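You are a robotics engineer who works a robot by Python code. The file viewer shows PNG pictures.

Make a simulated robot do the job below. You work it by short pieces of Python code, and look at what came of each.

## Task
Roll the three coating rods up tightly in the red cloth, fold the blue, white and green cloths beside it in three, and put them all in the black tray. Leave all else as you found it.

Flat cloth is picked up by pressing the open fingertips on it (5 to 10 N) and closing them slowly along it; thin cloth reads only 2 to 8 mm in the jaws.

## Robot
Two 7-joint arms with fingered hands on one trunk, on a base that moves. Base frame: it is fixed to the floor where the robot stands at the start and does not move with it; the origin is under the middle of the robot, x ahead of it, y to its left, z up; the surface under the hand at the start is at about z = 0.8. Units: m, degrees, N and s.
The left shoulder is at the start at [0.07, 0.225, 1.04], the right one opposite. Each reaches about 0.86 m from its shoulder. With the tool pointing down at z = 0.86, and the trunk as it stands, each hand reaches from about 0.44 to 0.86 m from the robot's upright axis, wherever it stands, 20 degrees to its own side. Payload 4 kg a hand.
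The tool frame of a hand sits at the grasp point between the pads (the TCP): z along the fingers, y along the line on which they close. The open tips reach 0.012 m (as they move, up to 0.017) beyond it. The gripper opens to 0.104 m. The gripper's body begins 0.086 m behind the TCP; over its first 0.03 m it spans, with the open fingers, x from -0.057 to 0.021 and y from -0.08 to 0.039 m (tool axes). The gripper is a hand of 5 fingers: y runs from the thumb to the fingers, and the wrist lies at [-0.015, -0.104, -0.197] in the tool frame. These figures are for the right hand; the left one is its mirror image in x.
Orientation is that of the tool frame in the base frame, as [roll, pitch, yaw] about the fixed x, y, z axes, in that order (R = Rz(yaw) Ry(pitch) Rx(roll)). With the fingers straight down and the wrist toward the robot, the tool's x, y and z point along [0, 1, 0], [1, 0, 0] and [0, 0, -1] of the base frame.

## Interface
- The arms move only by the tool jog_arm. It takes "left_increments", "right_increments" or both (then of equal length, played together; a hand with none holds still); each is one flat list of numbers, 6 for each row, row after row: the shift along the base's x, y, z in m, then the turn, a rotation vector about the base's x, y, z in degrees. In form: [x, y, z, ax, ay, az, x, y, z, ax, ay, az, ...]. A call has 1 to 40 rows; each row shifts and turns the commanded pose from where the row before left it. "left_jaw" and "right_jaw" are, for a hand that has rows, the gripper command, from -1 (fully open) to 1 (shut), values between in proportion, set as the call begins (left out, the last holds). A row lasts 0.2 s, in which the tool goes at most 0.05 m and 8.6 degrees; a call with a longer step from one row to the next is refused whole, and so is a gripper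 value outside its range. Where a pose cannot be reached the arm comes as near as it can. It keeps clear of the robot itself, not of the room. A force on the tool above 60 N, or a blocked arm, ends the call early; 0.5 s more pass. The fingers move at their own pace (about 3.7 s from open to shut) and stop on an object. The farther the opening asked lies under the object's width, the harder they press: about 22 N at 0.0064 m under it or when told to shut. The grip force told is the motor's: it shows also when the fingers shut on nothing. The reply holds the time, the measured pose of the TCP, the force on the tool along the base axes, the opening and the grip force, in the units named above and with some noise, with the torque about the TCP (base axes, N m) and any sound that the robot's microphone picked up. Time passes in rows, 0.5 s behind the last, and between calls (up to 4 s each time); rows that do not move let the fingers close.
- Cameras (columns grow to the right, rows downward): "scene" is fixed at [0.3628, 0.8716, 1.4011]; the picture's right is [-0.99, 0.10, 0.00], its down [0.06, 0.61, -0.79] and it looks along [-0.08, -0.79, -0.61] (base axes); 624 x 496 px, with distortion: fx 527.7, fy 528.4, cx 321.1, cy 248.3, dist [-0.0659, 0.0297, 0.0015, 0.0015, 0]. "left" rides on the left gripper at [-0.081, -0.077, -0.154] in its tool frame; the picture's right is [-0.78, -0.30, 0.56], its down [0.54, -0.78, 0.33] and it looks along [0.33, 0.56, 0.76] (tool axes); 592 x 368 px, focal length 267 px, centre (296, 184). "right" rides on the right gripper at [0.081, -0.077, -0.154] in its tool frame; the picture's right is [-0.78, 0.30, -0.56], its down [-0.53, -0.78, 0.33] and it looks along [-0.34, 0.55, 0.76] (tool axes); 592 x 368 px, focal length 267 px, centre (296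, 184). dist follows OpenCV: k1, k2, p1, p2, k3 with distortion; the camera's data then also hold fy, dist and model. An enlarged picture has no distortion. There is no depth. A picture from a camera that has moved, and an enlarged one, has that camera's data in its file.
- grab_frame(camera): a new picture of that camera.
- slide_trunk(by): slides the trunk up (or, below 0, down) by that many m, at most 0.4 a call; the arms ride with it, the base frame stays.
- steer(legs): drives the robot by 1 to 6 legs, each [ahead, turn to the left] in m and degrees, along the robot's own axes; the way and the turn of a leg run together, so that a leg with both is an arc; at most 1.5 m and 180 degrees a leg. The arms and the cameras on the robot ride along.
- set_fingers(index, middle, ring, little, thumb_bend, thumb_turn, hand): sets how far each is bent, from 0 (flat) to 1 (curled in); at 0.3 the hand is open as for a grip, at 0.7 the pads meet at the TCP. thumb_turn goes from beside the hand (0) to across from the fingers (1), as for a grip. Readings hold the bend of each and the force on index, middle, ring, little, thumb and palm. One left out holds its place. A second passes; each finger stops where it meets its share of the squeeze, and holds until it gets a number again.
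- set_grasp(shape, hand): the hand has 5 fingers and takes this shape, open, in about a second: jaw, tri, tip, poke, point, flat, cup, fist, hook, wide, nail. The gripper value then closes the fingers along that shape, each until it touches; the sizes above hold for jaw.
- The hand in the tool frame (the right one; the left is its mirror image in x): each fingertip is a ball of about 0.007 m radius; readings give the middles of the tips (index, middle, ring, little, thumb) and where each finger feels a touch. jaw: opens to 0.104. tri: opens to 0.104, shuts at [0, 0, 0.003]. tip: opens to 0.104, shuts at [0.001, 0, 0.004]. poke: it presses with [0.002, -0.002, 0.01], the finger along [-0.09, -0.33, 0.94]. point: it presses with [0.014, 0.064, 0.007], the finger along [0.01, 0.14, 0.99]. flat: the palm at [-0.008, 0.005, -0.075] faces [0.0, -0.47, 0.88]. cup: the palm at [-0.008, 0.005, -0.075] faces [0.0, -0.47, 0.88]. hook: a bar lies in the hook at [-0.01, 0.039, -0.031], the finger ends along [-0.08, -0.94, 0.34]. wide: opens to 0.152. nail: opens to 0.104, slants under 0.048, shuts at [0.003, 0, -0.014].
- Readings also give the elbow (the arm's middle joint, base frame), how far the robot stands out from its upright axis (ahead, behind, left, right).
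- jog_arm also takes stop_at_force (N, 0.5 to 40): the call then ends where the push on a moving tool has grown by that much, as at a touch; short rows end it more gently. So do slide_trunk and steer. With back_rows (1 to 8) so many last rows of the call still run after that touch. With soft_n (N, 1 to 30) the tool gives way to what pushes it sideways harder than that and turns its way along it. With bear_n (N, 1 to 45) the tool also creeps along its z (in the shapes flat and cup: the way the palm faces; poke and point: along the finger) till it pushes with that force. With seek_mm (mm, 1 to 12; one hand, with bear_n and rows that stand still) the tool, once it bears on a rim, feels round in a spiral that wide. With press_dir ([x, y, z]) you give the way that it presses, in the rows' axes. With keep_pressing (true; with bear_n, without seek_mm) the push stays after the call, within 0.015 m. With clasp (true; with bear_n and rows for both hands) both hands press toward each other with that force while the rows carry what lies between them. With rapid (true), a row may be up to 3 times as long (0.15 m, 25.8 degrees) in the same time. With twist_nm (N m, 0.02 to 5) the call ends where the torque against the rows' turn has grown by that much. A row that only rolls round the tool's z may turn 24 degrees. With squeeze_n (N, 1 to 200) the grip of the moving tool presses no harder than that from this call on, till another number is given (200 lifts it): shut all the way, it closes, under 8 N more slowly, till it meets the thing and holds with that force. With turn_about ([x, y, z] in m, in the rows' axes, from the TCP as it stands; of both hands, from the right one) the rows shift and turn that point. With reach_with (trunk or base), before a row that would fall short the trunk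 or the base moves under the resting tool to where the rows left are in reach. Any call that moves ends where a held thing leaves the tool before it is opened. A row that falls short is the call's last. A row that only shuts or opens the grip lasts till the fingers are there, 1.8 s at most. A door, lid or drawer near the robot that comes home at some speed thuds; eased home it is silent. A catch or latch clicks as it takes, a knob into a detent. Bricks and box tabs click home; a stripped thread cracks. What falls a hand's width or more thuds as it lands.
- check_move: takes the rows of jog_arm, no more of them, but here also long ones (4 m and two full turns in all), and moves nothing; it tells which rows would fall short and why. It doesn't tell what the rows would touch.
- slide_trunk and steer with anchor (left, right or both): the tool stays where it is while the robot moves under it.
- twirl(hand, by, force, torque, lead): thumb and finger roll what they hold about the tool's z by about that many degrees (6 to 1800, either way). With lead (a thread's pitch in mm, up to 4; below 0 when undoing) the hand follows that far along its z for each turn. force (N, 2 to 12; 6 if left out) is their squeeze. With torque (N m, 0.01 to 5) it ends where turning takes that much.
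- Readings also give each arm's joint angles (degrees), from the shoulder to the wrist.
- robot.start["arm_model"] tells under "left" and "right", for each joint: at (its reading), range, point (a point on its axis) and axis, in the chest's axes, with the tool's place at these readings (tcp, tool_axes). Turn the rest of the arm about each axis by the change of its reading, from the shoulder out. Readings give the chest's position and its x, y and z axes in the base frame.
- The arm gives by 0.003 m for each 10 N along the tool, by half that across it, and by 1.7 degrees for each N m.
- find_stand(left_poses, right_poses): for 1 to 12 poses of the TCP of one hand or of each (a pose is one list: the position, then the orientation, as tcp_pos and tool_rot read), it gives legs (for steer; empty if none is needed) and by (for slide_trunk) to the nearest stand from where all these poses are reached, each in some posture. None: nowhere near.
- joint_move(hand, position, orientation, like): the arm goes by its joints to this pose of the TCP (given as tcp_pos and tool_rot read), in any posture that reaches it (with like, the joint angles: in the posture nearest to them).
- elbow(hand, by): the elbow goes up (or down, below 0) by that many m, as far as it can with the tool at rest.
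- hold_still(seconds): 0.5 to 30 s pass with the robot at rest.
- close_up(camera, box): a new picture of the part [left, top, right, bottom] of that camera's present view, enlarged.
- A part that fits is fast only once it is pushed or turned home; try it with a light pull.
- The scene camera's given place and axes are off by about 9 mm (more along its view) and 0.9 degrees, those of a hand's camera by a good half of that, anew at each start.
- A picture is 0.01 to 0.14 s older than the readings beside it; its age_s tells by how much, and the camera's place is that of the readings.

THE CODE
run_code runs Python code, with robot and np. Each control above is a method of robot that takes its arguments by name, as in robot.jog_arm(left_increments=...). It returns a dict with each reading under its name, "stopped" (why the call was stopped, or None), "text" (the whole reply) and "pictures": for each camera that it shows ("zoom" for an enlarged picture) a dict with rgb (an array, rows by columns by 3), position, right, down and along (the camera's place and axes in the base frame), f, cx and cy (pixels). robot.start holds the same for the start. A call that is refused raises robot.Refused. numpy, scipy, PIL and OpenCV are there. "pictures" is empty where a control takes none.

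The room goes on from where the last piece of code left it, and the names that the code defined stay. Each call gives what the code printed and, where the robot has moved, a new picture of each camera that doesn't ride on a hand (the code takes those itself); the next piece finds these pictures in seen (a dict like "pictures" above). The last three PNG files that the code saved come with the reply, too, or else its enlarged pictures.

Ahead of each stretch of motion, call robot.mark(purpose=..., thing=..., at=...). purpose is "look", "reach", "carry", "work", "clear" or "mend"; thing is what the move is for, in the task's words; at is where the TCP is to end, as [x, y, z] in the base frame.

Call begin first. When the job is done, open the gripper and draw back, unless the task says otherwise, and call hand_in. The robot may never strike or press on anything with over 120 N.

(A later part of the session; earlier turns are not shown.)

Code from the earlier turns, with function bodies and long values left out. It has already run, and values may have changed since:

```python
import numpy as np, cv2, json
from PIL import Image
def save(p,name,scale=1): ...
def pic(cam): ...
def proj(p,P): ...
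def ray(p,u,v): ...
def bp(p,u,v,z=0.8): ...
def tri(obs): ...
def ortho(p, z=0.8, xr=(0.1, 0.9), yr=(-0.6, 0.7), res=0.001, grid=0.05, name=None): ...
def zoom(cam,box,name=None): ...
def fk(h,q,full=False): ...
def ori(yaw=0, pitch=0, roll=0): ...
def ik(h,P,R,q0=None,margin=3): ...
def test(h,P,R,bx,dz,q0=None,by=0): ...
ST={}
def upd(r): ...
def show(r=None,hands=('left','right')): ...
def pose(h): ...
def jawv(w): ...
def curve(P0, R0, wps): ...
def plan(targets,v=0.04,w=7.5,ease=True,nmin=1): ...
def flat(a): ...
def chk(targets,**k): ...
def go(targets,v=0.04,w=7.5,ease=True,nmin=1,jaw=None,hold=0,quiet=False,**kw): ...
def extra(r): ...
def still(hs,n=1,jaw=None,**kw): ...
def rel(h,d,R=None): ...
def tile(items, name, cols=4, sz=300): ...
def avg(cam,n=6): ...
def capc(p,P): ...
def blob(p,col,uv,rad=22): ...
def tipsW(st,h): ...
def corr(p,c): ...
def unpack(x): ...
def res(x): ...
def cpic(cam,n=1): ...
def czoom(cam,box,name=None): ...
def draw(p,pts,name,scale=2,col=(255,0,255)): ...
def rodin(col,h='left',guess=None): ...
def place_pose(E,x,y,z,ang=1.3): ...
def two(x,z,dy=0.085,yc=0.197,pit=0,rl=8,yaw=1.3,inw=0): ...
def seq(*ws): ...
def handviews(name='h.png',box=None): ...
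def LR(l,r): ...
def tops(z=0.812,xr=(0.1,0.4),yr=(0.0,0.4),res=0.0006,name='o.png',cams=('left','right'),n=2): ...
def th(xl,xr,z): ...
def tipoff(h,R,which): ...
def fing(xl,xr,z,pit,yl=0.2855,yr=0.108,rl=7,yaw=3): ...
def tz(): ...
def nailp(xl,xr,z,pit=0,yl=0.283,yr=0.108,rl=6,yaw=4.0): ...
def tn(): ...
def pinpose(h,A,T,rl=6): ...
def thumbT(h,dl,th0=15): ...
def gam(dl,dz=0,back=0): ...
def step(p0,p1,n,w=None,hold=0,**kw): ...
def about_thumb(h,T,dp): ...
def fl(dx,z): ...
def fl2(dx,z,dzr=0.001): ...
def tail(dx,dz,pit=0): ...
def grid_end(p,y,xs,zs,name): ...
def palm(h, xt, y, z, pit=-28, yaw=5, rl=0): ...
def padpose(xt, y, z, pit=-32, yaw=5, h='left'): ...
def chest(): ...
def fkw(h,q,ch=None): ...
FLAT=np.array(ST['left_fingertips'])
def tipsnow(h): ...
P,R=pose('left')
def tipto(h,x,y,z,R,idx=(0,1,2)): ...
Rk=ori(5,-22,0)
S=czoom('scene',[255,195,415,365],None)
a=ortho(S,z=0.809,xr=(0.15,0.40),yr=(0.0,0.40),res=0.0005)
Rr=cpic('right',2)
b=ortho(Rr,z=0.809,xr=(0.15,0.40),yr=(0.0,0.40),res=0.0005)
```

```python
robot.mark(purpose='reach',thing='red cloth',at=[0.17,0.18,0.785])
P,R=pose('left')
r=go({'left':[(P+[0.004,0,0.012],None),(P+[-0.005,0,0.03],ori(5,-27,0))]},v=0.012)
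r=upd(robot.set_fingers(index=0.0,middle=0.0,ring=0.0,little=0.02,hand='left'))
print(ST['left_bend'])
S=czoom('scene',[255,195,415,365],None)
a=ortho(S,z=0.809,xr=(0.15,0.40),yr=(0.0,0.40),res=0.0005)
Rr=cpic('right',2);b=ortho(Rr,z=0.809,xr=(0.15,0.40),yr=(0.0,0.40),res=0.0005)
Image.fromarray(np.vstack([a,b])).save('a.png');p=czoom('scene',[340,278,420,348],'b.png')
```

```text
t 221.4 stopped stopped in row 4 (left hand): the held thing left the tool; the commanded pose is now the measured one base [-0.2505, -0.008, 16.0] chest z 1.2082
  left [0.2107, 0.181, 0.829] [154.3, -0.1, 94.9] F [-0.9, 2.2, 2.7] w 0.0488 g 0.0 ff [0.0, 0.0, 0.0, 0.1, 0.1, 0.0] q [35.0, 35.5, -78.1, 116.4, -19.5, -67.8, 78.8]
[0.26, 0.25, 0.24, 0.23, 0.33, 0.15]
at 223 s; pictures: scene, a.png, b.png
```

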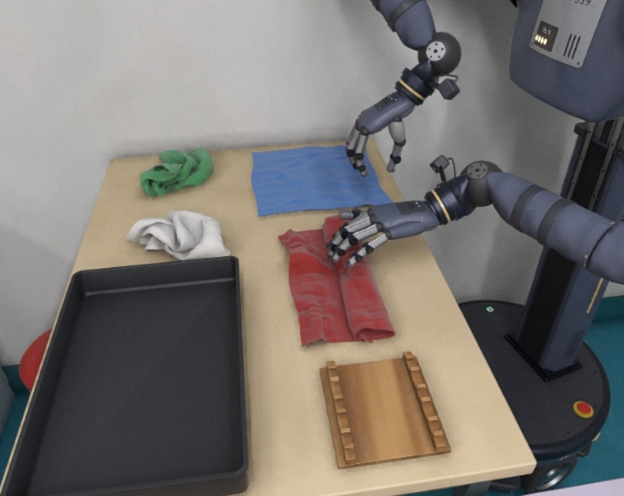

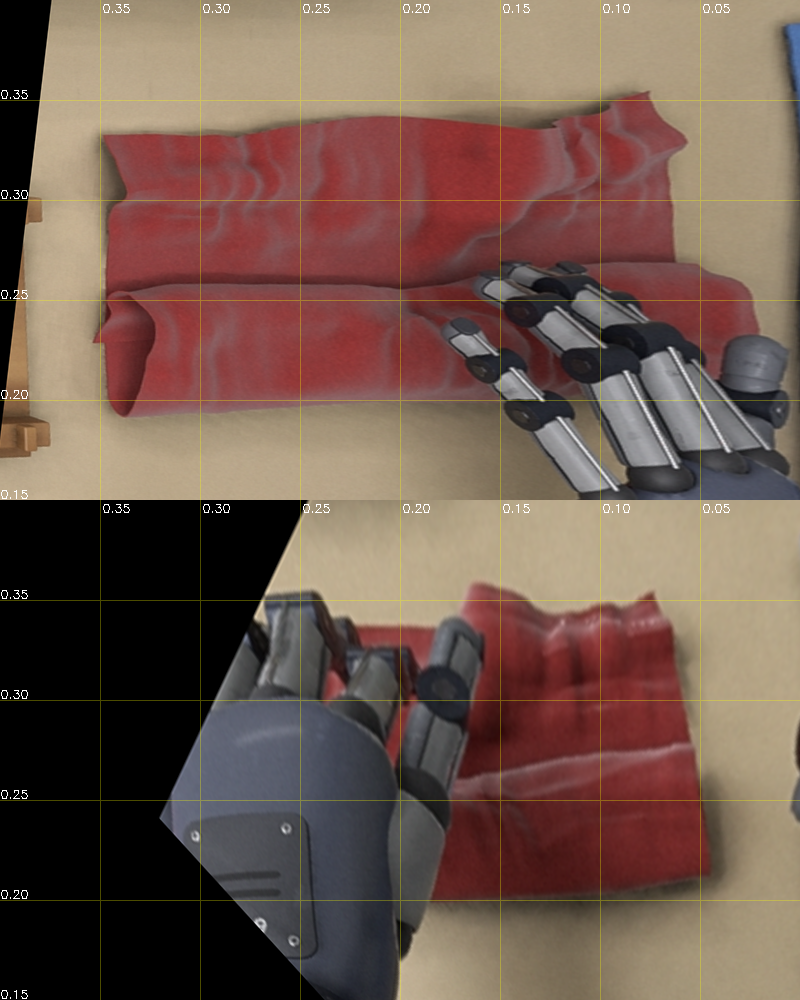

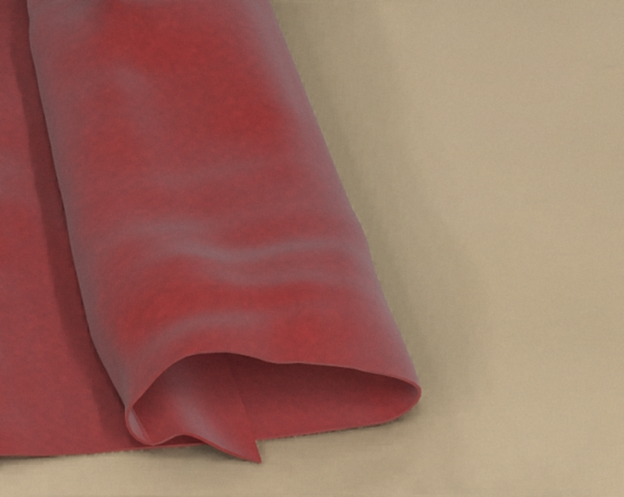

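```python
def padpose(xt,y,z,pit=-29.5,yaw=4):
    R=ori(yaw,pit,0);d=R@FLAT[[0,2]].mean(0)
    return (np.array([xt,y,z+0.007])-d,R)
r=go({'left':[padpose(0.238,0.199,0.852)]},v=0.016)
print(ST['left_bend'])
r=go({'left':[padpose(0.236,0.199,0.8168)]},v=0.012)
print(tipsW(ST,'left'),ST['left_bend'])
e=np.array([np.cos(np.radians(4)),np.sin(np.radians(4)),0])
P,R=pose('left')
robot.mark(purpose='work',thing='red cloth',at=list((P+0.148*e).round(3)))
r=go({'left':[(P+0.07*e,None)]},v=0.009)
p=czoom('scene',[280,205,450,350],'a.png');p=czoom('scene',[320,278,400,348],'b.png')
```

```text
t 224.1 stopped None base [-0.2505, -0.008, 16.0] chest z 1.2082
  left [0.1674, 0.1829, 0.7903] [150.5, 0.2, 94.2] F [0.6, 2.4, 2.9] w 0.0387 g 0.0 ff [0.1, 0.0, 0.0, 0.0, 0.0, 0.0] q [25.9, 38.8, -80.6, 116.0, -35.5, -64.2, 86.9]
[0.0, 0.08, 0.02, 0.02, 0.34, 0.05]
t 225.3 stopped None base [-0.2505, -0.008, 16.0] chest z 1.208
  left [0.1647, 0.1832, 0.7555] [150.6, -0.3, 93.8] F [0.4, 2.1, 2.4] w 0.0387 g 0.0 ff [0.1, 0.1, 0.1, 0.1, 0.1, 0.1] q [24.5, 37.5, -82.3, 110.1, -40.0, -61.2, 91.3]
[[0.23847329 0.17551079 0.82451788]
 [0.24685771 0.19821821 0.82422688]
 [0.23583394 0.21993261 0.82481103]
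 [0.2087657  0.23969155 0.82306892]
 [0.19340156 0.14526156 0.82361633]] [0.0, 0.0, 0.0, 0.02, 0.7, 0.0]
t 226.5 stopped stopped in row 5 (left hand): the held thing left the tool; the commanded pose is now the measured one base [-0.2505, -0.008, 16.0] chest z 1.208
  left [0.1985, 0.1855, 0.756] [150.6, -0.3, 93.6] F [-0.9, 2.2, 2.6] w 0.0389 g 0.1 ff [0.1, 0.0, 0.1, 0.1, 0.0, 0.0] q [27.2, 35.0, -80.4, 105.7, -36.5, -58.2, 89.9]
at 227 s; pictures: scene, a.png, b.png
```

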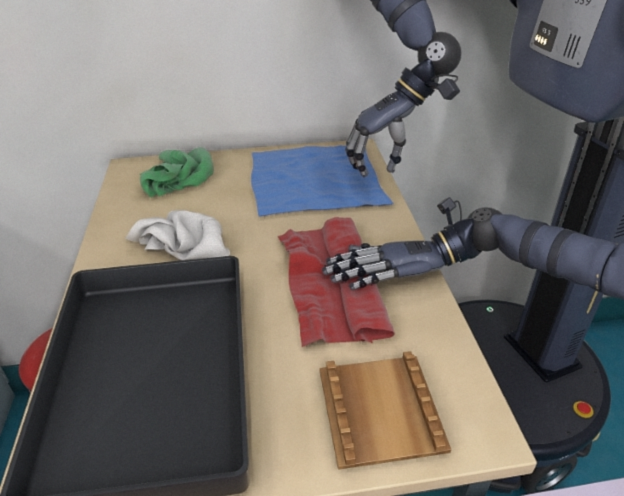

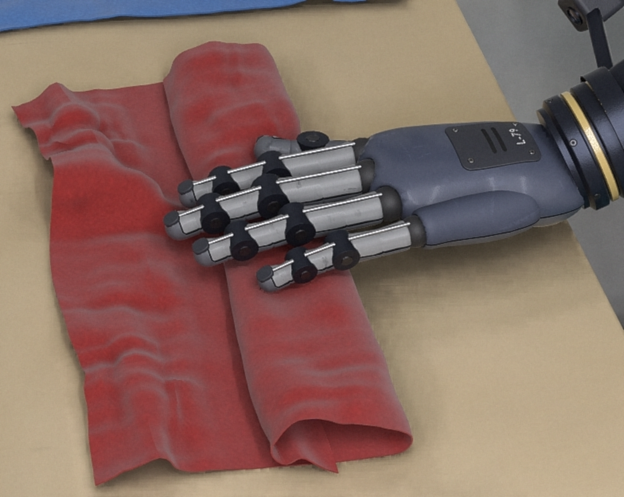

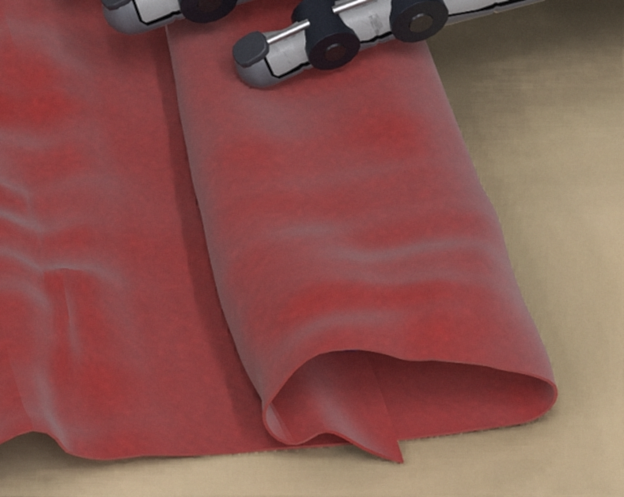

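```python
r=go({'left':[padpose(0.271,0.201,0.8138,-29.0)]},v=0.004,w=1)
print(ST['left_wrist_torque'],tipsW(ST,'left')[:,2])
P,R=pose('left')
r=go({'left':[(P+0.05*e,None)]},v=0.009)
print(ST['left_wrist_torque'],tipsW(ST,'left')[:,2])
p=czoom('scene',[280,205,450,350],'a.png');p=czoom('scene',[320,278,400,348],'b.png')
```

```text
t 227.1 stopped None base [-0.2505, -0.008, 16.0] chest z 1.2081
  left [0.1994, 0.185, 0.7549] [150.9, 0.2, 94.2] F [-1.3, 1.6, 5.4] w 0.0389 g 0.1 ff [0.0, 0.0, 0.0, 0.1, 0.1, 0.0] q [27.2, 34.7, -80.1, 105.3, -35.9, -58.2, 90.1]
[-0.02, 0.26, -0.07] [0.82364117 0.82416334 0.82354435 0.82205821 0.82400447]
t 229.0 stopped None base [-0.2505, -0.008, 16.0] chest z 1.2079
  left [0.2492, 0.1882, 0.7558] [150.9, 0.4, 94.3] F [-0.2, 1.0, 8.8] w 0.0385 g 0.9 ff [0.0, 0.1, 0.1, 0.0, 0.4, 0.1] q [32.0, 30.7, -78.8, 97.7, -31.3, -54.0, 89.2]
[-0.04, 0.46, -0.01] [0.8245825  0.82502682 0.82433035 0.82276744 0.82601047]
at 229 s; pictures: scene, a.png, b.png
```

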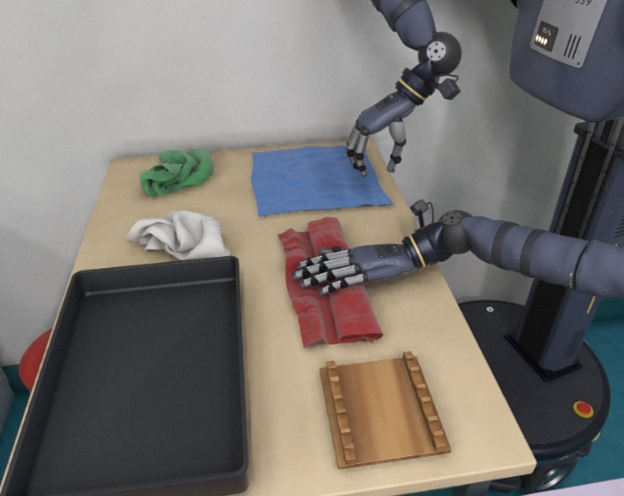

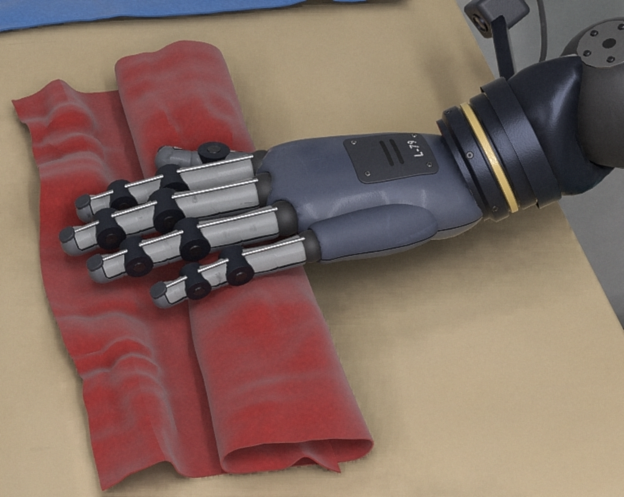

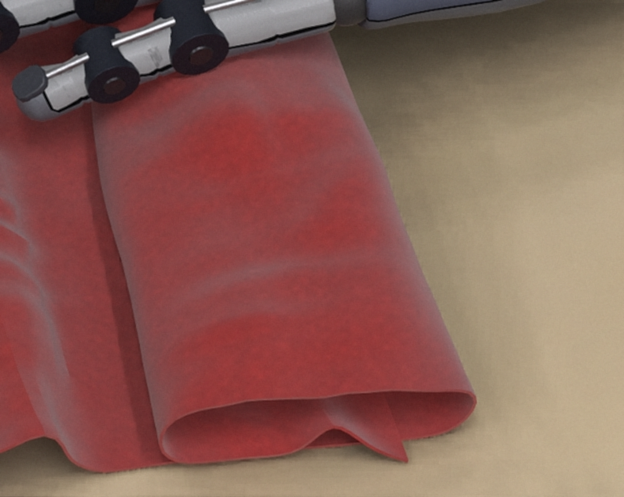

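```python
P,R=pose('left')
r=go({'left':[(P+0.066*e+[0,0,0.001],None)]},v=0.009,bear_n=6,press_dir=[0,0,-1])
print(ST['left_wrist_torque'],tipsW(ST,'left'))
p=czoom('scene',[300,280,380,350],'b.png')
robot.mark(purpose='reach',thing='red cloth',at=[0.23,0.187,0.785])
P,R=pose('left')
r=go({'left':[(P+[-0.002,0,0.022],None),(P+[-0.04,-0.003,0.034],None),(P+[-0.085,-0.006,0.028],None)]},v=0.022)
p=czoom('scene',[300,280,380,350],'c.png')
S=czoom('scene',[255,195,415,365],None)
a=ortho(S,z=0.809,xr=(0.15,0.40),yr=(0.0,0.40),res=0.0005)
Rr=cpic('right',2);b=ortho(Rr,z=0.809,xr=(0.15,0.40),yr=(0.0,0.40),res=0.0005)
Image.fromarray(np.vstack([a,b])).save('a.png')
```

```text
t 231.4 stopped None base [-0.2505, -0.008, 16.0] chest z 1.2078
  left [0.3145, 0.1932, 0.7585] [151.3, 0.4, 94.2] F [-1.0, 1.9, 6.4] w 0.0385 g 0.1 ff [0.0, 0.1, 0.1, 0.0, 0.1, 0.0] q [37.4, 24.7, -76.3, 86.1, -25.7, -47.5, 86.2]
[-0.16, 0.3, 0.09] [[0.38910009 0.18692303 0.82676797]
 [0.39695347 0.20986299 0.8271459 ]
 [0.38615137 0.23132562 0.82651366]
 [0.3588337  0.25136964 0.82513067]
 [0.34460484 0.15588477 0.82741518]]
t 233.2 stopped None base [-0.2505, -0.008, 16.0] chest z 1.2077
  left [0.23, 0.1873, 0.7848] [151.1, 0.1, 94.2] F [1.2, 1.2, 1.3] w 0.0385 g 0.1 ff [0.0, 0.0, 0.1, 0.0, 0.0, 0.0] q [31.1, 33.7, -77.6, 106.2, -28.8, -58.4, 84.6]
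at 233 s; pictures: scene, b.png, c.png, a.png
```

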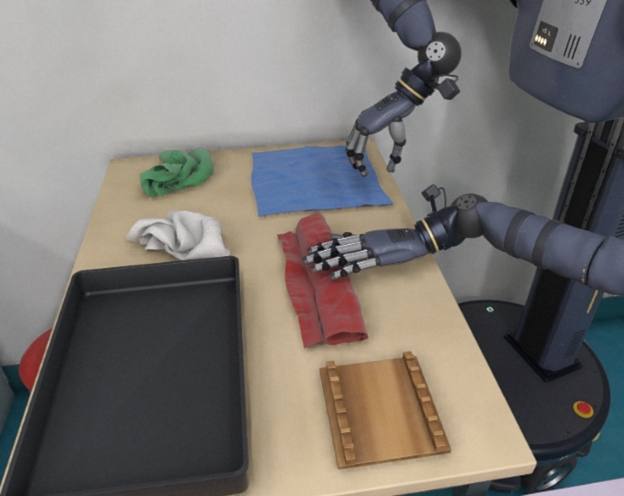

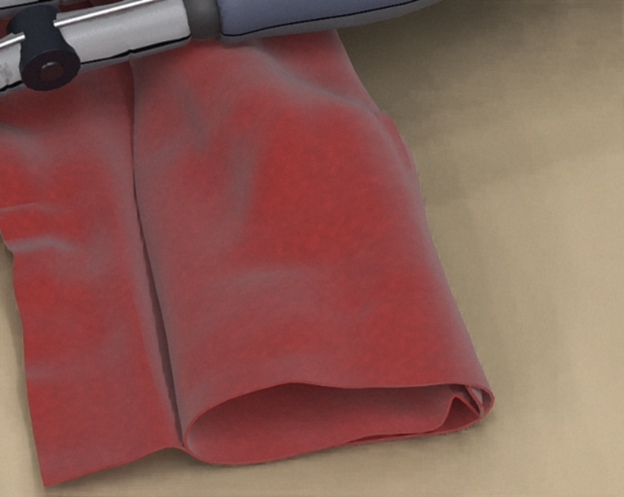

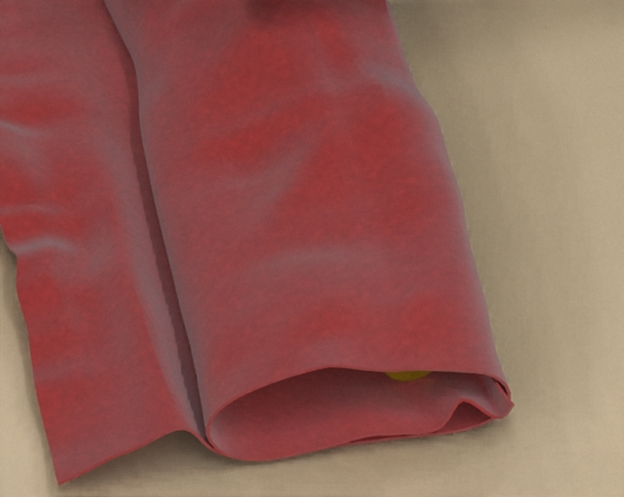

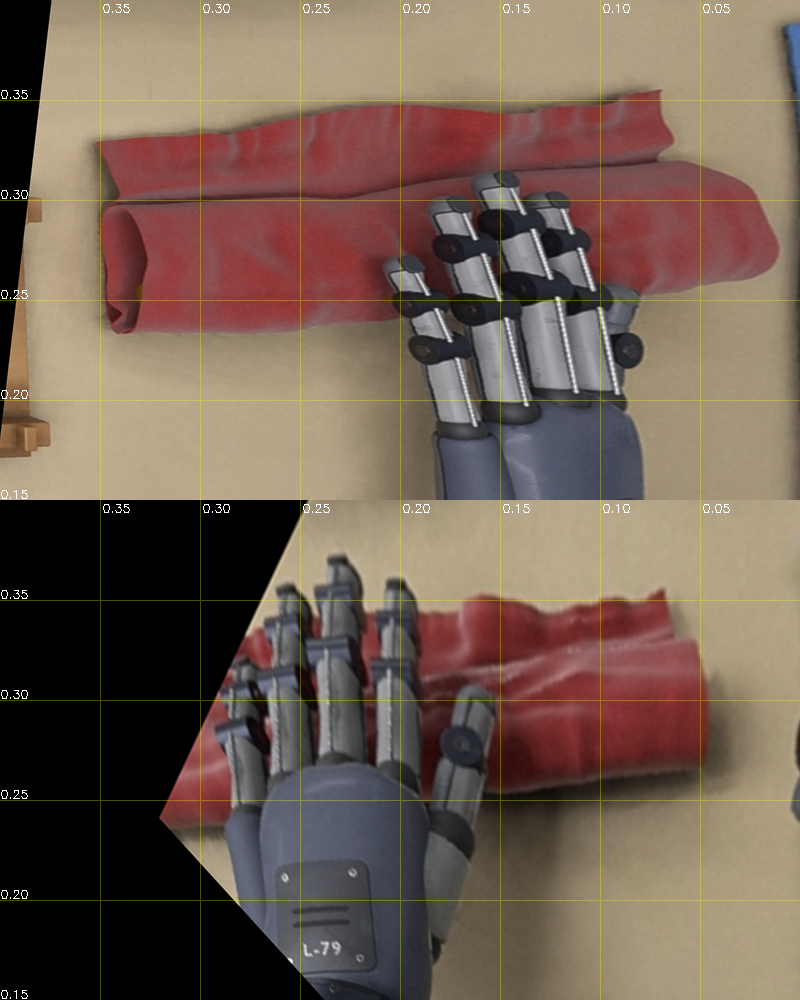

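```python
r=go({'left':[padpose(0.268,0.218,0.835,-29),padpose(0.266,0.218,0.8150,-29)]},v=0.014)
print(ST['left_wrist_torque'],tipsW(ST,'left')[:,2])
P,R=pose('left')
robot.mark(purpose='work',thing='red cloth',at=list((P+0.121*e).round(3)))
def stroke(d,b=6,v=0.009,dz=0.001):
    P,R=pose('left');goal=P+d*e
    for i in range(3):
        P,R=pose('left');rem=(goal-P)@e
        if rem<0.004: break
        r=go({'left':[(P+rem*e+[0,0,dz*rem/d],None)]},v=v,bear_n=b,press_dir=[0,0,-1])
        if not r['stopped'] or 'held thing' not in r['stopped']: break
    print(ST['left_wrist_torque'],tipsW(ST,'left').round(3).tolist())
stroke(0.121)
p=czoom('scene',[270,282,350,352],'b.png');p=czoom('scene',[240,205,410,355],'a.png');handviews()
```

```text
t 234.8 stopped None base [-0.2505, -0.008, 16.0] chest z 1.2082
  left [0.1945, 0.2023, 0.7547] [150.9, 0.1, 93.8] F [-0.3, 1.7, 3.1] w 0.0387 g 0.1 ff [0.0, 0.0, 0.0, 0.0, 0.0, 0.1] q [26.2, 37.6, -78.8, 106.4, -36.3, -55.9, 90.4]
[0.2, 0.13, 0.09] [0.82342019 0.82398128 0.82340104 0.82195329 0.82359669]
t 238.4 stopped None base [-0.2505, -0.008, 16.0] chest z 1.208
  left [0.3155, 0.2102, 0.756] [150.8, 0.4, 93.7] F [-1.3, 0.9, 6.1] w 0.0383 g 0.0 ff [0.0, 0.0, 0.1, 0.1, 0.1, 0.1] q [36.0, 26.4, -74.0, 85.6, -26.7, -44.1, 85.9]
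[-0.12, -0.02, 0.15] [[0.389, 0.203, 0.825], [0.397, 0.227, 0.825], [0.387, 0.248, 0.825], [0.36, 0.268, 0.823], [0.344, 0.172, 0.827]]
at 238 s; pictures: scene, b.png, a.png, h.png
```

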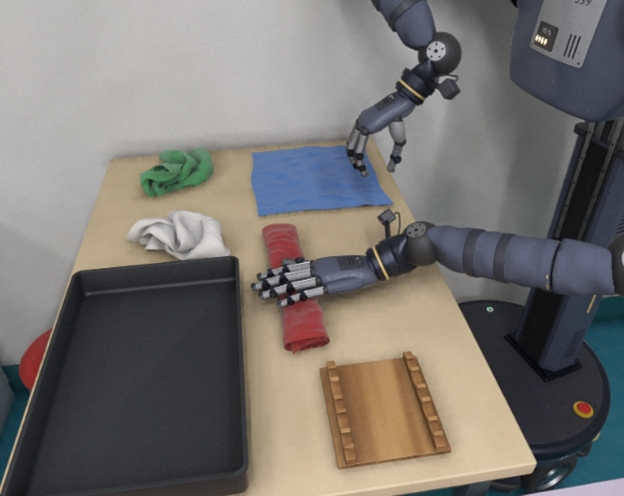

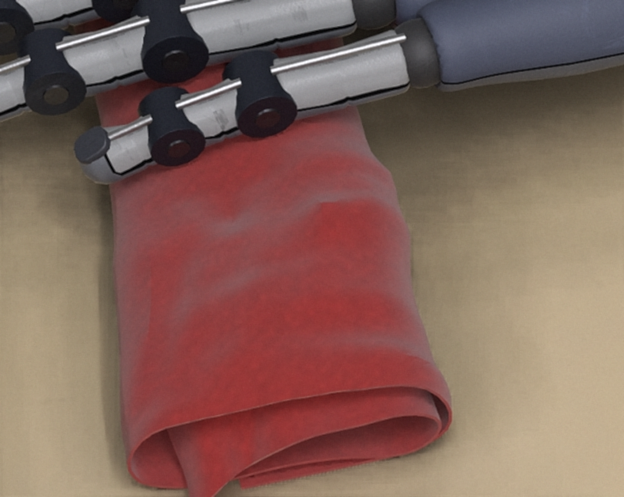

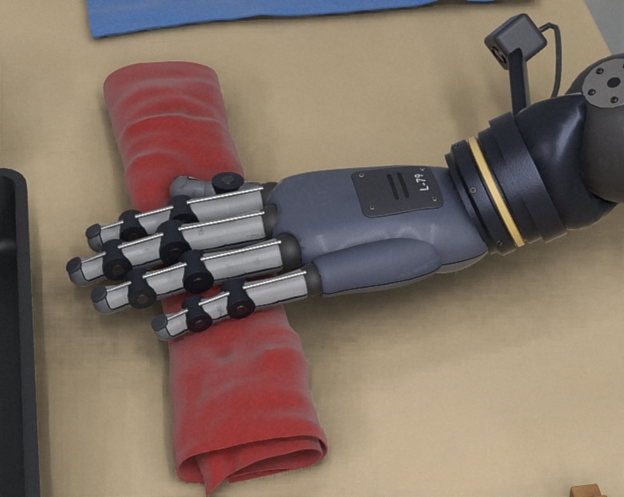

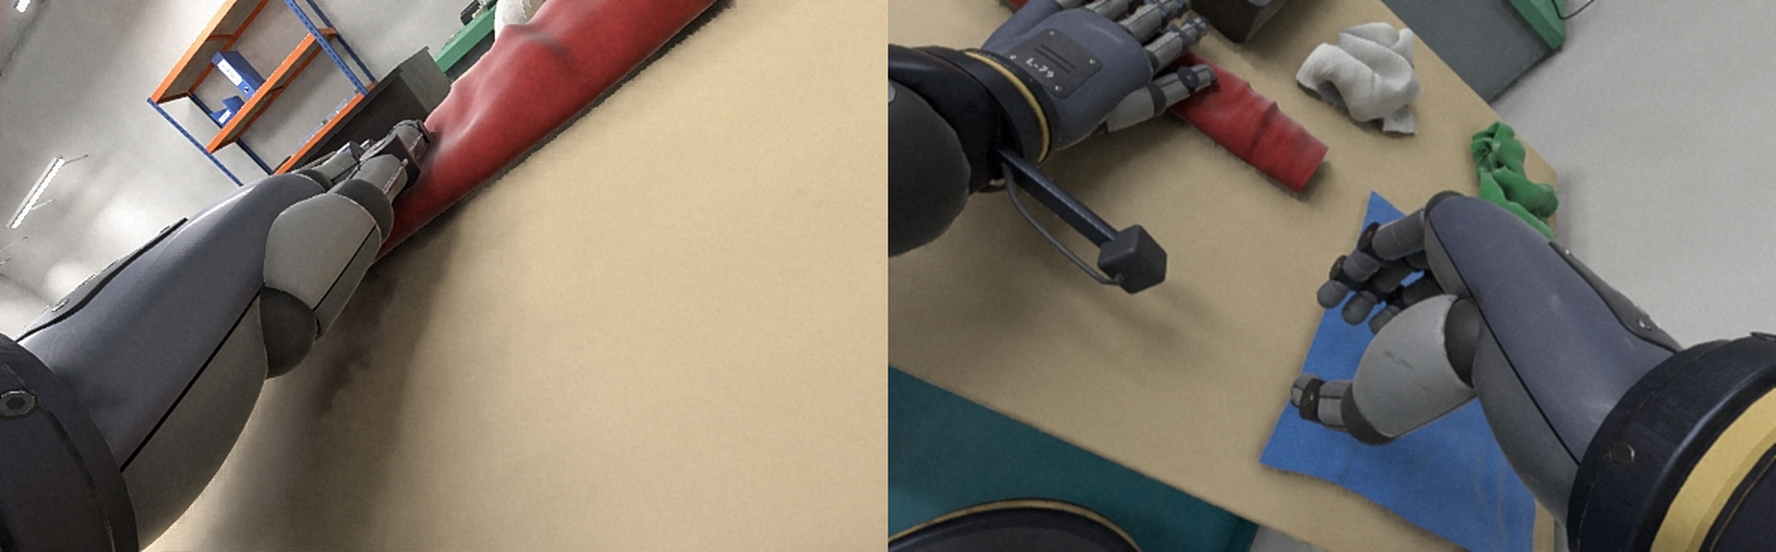

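```python
robot.mark(purpose='reach',thing='red cloth roll',at=[0.33,0.2,0.88])
P,R=pose('left')
r=go({'left':[(P+[0,0,0.03],None),(np.array([0.322,0.205,0.845]),ori(5,-14,0)),(np.array([0.328,0.202,0.885]),ori(5,-3,0))]},v=0.025)
r=upd(robot.set_grasp(shape='jaw',hand='left'));show(hands=['left']);print(ST['left_fingertips'],ST['left_bend'])
p=czoom('scene',[270,292,350,362],'b.png')
S=czoom('scene',[235,195,395,365],None)
a=ortho(S,z=0.809,xr=(0.22,0.44),yr=(0.0,0.40),res=0.0005)
Rr=cpic('right',2);b=ortho(Rr,z=0.809,xr=(0.22,0.44),yr=(0.0,0.40),res=0.0005)
L=cpic('left',2);c_=ortho(L,z=0.809,xr=(0.22,0.44),yr=(0.0,0.40),res=0.0005)
Image.fromarray(np.vstack([a,b,c_])).save('a.png')
```

```text
t 240.3 stopped None base [-0.2505, -0.008, 16.0] chest z 1.208
  left [0.3284, 0.2024, 0.882] [177.2, -0.7, 95.0] F [0.2, 1.7, 1.7] w 0.0385 g 0.0 ff [0.1, 0.0, 0.0, 0.0, 0.0, 0.1] q [59.6, 23.8, -71.9, 91.3, 30.3, -70.6, 54.8]
t 241.2 stopped None base [-0.2505, -0.008, 16.0] chest z 1.2081
  left [0.3282, 0.2025, 0.882] [177.1, -0.7, 95.0] F [0.3, 1.8, 1.5] w 0.0974 g 0.1 ff [0.0, 0.0, 0.0, 0.0, 0.0, 0.1] q [59.6, 23.9, -71.9, 91.4, 30.2, -70.6, 54.9]
[[-0.0059, 0.0594, 0.0017], [0.0108, 0.0633, 0.0044], [0.0286, 0.0668, -0.0017], [0.0435, 0.0604, -0.0211], [-0.0094, -0.0527, 0.0043]] [0.31, 0.28, 0.25, 0.26, 0.32, 0.9]
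at 241 s; pictures: scene, b.png, a.png
```

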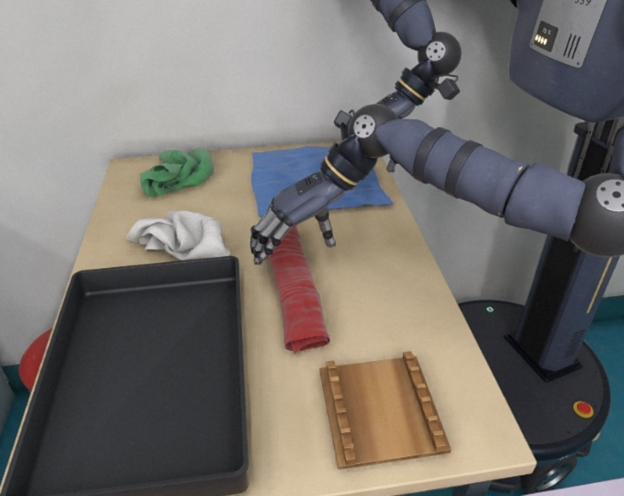

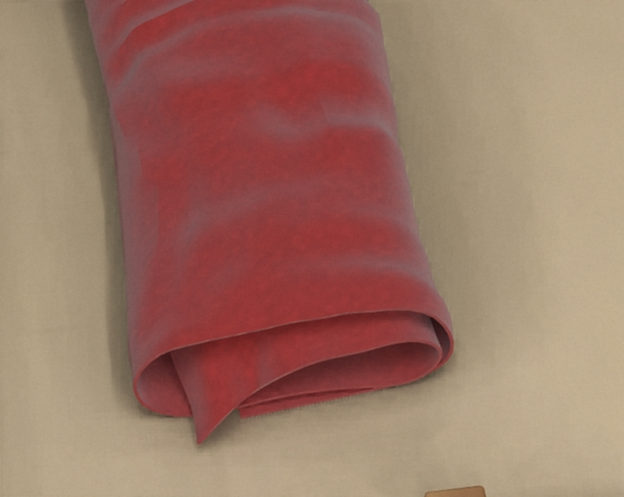

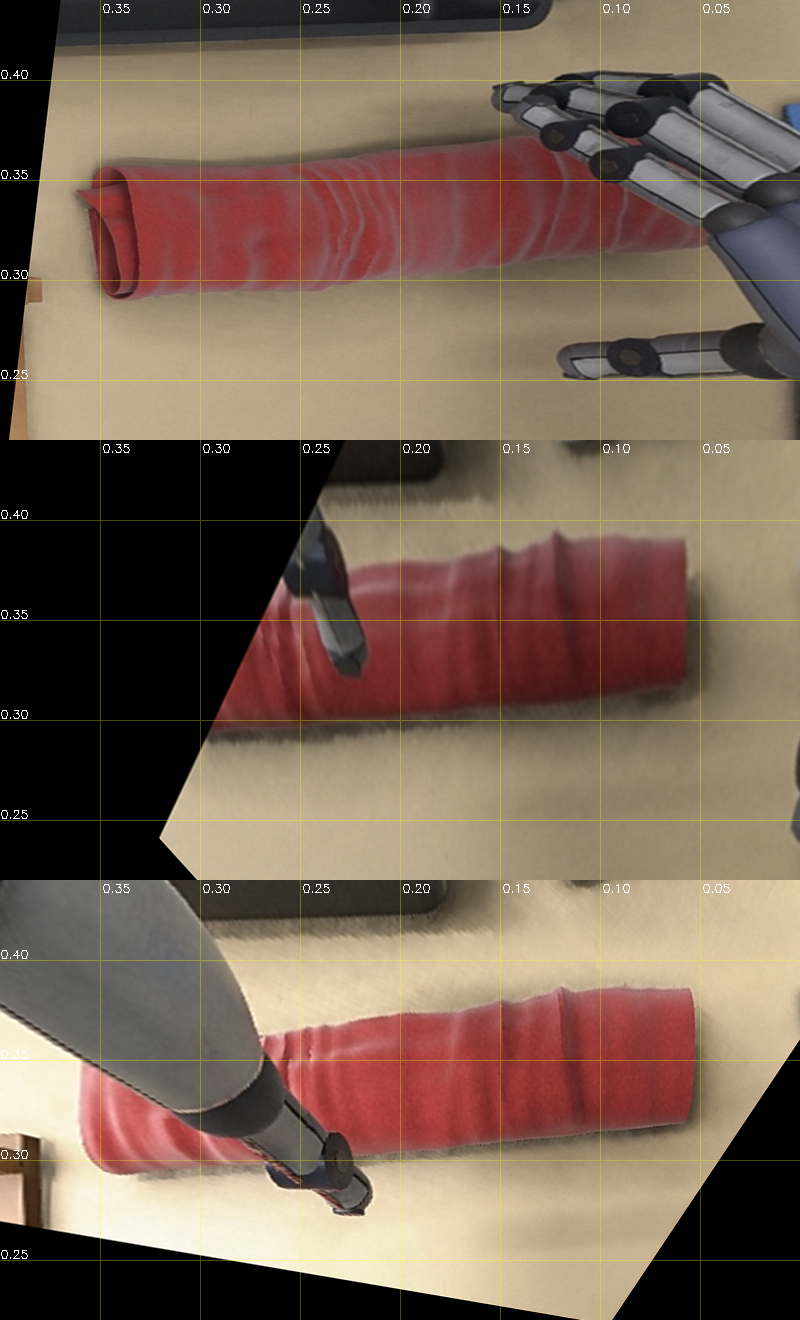

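```python
r=go({'left':[(np.array([0.331,0.199,0.85]),ori(5,-1,0)),(np.array([0.331,0.199,0.8165]),ori(5,-1,0))]},v=0.014,jaw={'left':jawv(0.08)})
print(tipsW(ST,'left').round(4).tolist())
r=still(['left'],6,jaw={'left':1},squeeze_n=12)
print(tipsW(ST,'left').round(4).tolist())
p=czoom('scene',[270,292,350,362],'b.png');p=czoom('scene',[240,205,410,355],'a.png');handviews()
```

```text
t 243.0 stopped None base [-0.2505, -0.008, 16.0] chest z 1.2074
  left [0.3311, 0.1989, 0.8161] [179.1, 0.2, 95.1] F [-0.1, 0.9, -0.7] w 0.0828 g 0.1 ff [0.0, 0.1, 0.1, 0.0, 0.0, 0.0] q [55.5, 21.3, -74.2, 83.2, 28.1, -63.3, 54.9]
[[0.3786, 0.1966, 0.8128], [0.377, 0.2144, 0.8126], [0.376, 0.2294, 0.8173], [0.3756, 0.245, 0.8317], [0.283, 0.1953, 0.8124]]
t 247.2 stopped None base [-0.2505, -0.008, 16.0] chest z 1.2074
  left [0.3309, 0.1982, 0.82] [178.9, 0.2, 95.0] F [-0.8, 1.6, 6.5] w 0.0335 g 12.0 ff [0.1, 0.0, 0.1, 0.1, 0.2, 0.1] q [55.7, 21.4, -74.1, 83.5, 28.2, -63.5, 54.8]
[[0.3489, 0.1953, 0.8174], [0.3462, 0.2117, 0.8177], [0.342, 0.2261, 0.819], [0.3703, 0.2454, 0.8324], [0.2943, 0.1948, 0.8167]]
at 247 s; pictures: scene, b.png, a.png, h.png
```

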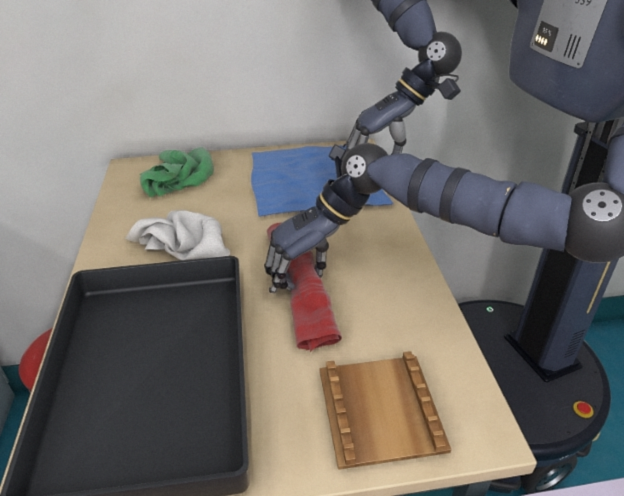

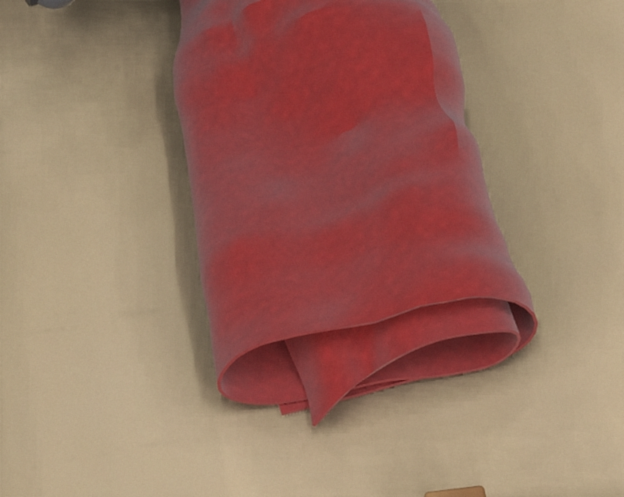

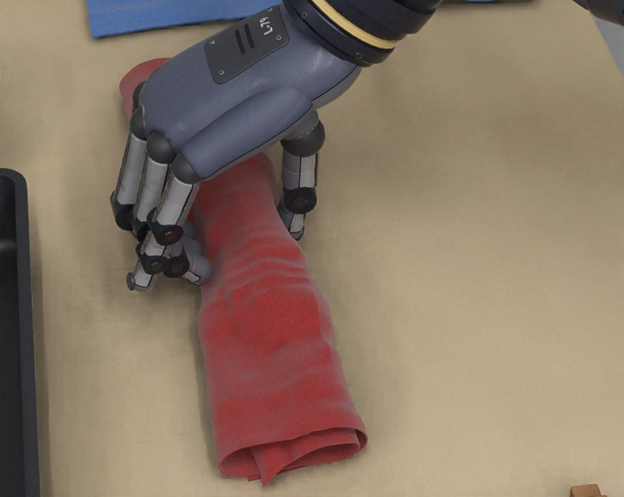

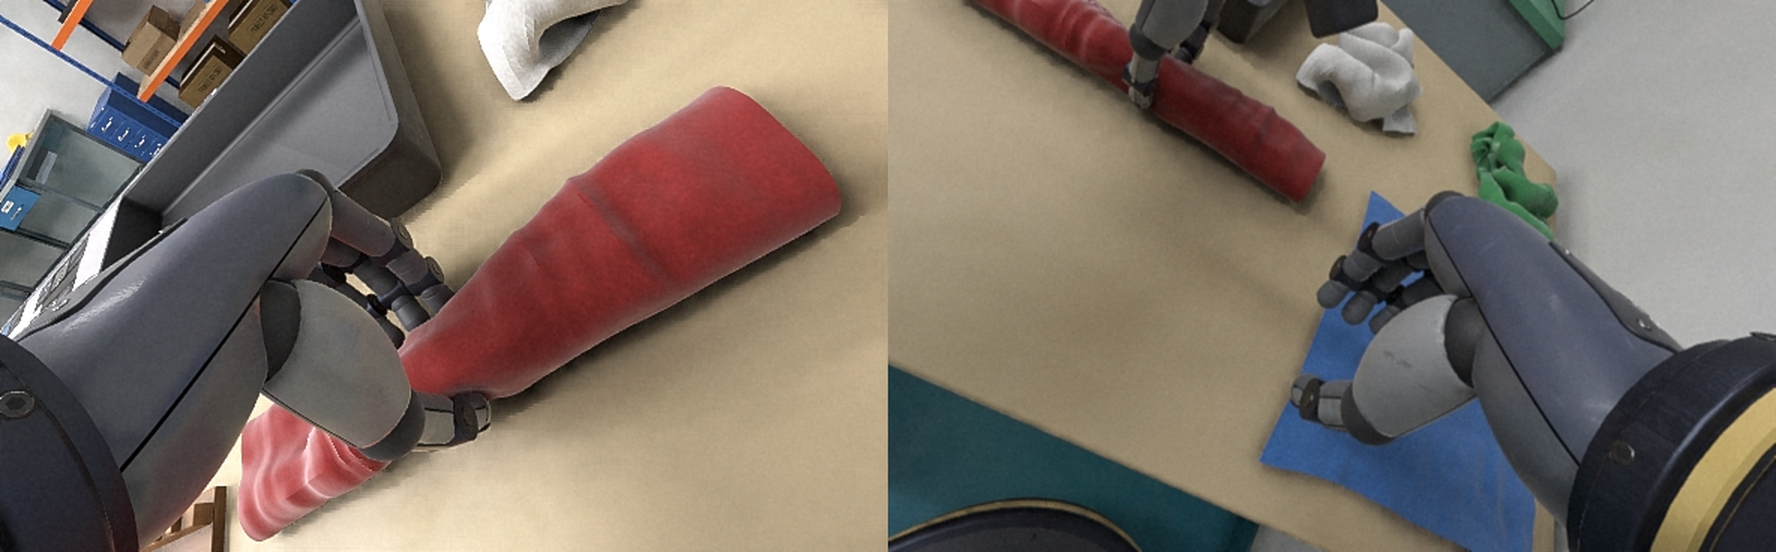

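```python
robot.mark(purpose='carry',thing='red cloth roll',at=[0.145,0.187,0.83])
P,R=pose('left')
r=go({'left':[(P+[-0.002,0,0.018],None)]},v=0.005,hold=1)
print(tipsW(ST,'left').round(4).tolist())
p=czoom('scene',[270,282,350,352],'b.png');p=czoom('scene',[240,205,410,355],'a.png');handviews()
```

```text
t 248.9 stopped None base [-0.2505, -0.008, 16.0] chest z 1.2074
  left [0.3288, 0.1988, 0.8343] [179.1, 0.2, 95.1] F [0.1, 1.0, -0.1] w 0.0106 g 12.1 ff [0.1, 0.0, 0.0, 0.0, 0.0, 0.0] q [56.5, 22.1, -73.3, 85.8, 29.1, -65.7, 54.7]
[[0.3305, 0.193, 0.8325], [0.3316, 0.2105, 0.8321], [0.335, 0.227, 0.8348], [0.3682, 0.246, 0.8465], [0.3157, 0.1967, 0.8329]]
at 249 s; pictures: scene, b.png, a.png, h.png
```

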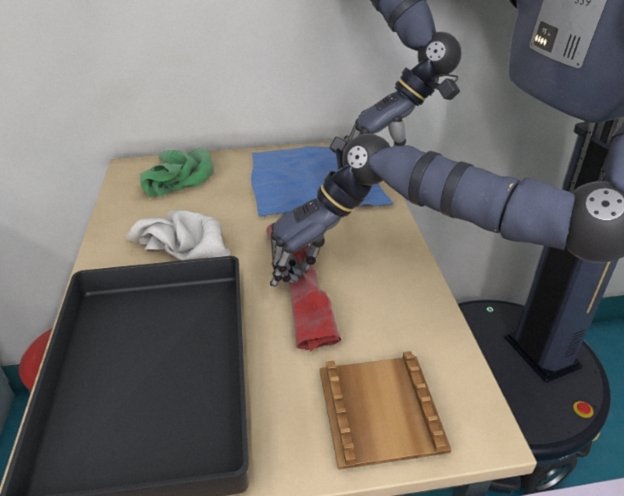

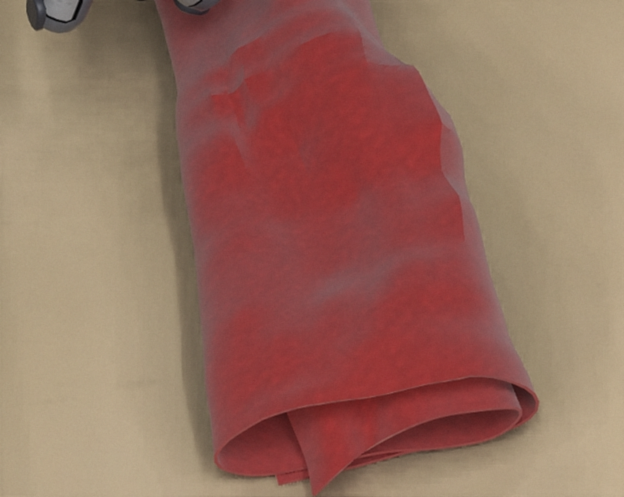

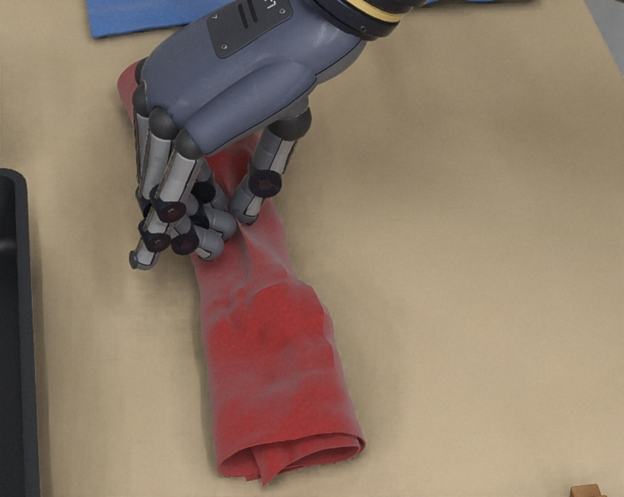

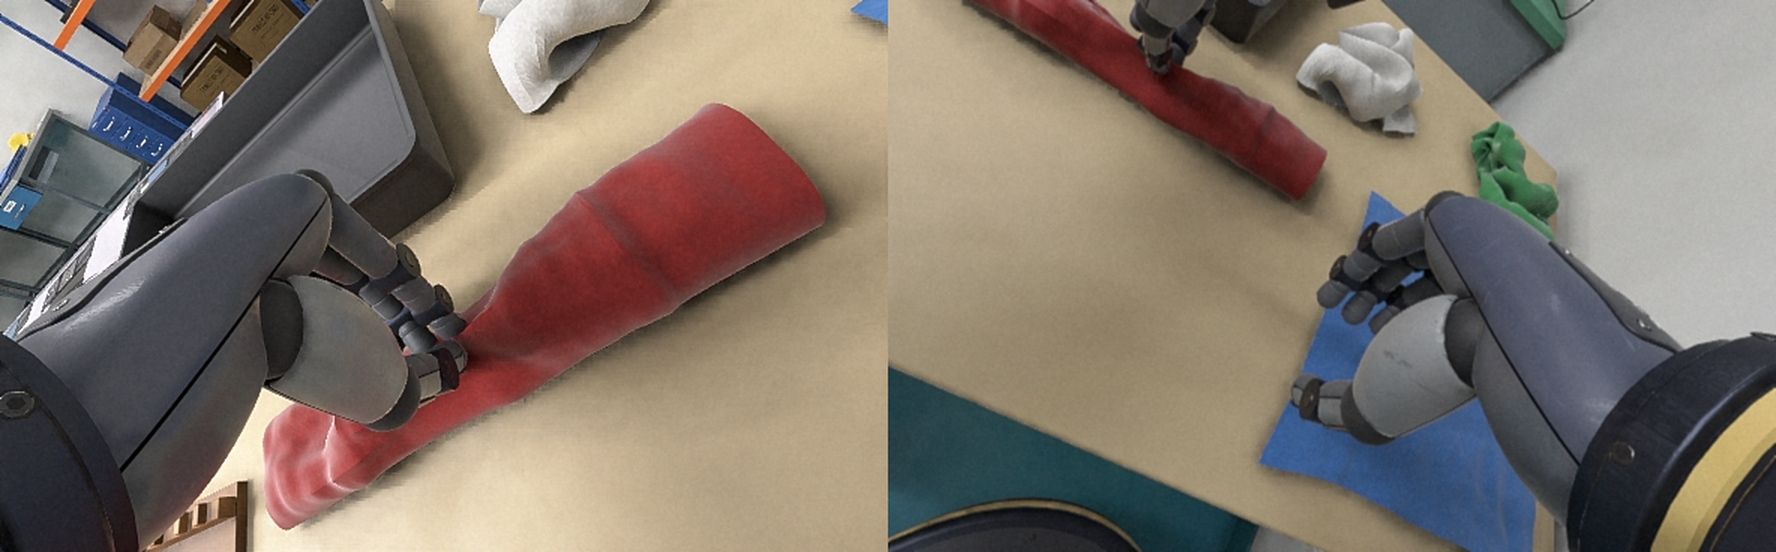

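```python
P,R=pose('left')
r=go({'left':[(P-0.07*e+[0,0,0.003],None)]},v=0.012)
p=czoom('scene',[315,272,395,352],'b.png');p=czoom('scene',[270,205,440,355],'a.png');handviews()
```

```text
t 251.1 stopped None base [-0.2505, -0.008, 16.0] chest z 1.2074
  left [0.2592, 0.1936, 0.837] [179.0, 0.2, 95.1] F [1.9, 0.7, -0.9] w 0.0036 g 12.2 ff [0.0, 0.0, 0.1, 0.0, 0.0, 0.0] q [52.4, 29.4, -74.6, 102.7, 24.8, -72.3, 61.9]
at 251 s; pictures: scene, b.png, a.png, h.png
```

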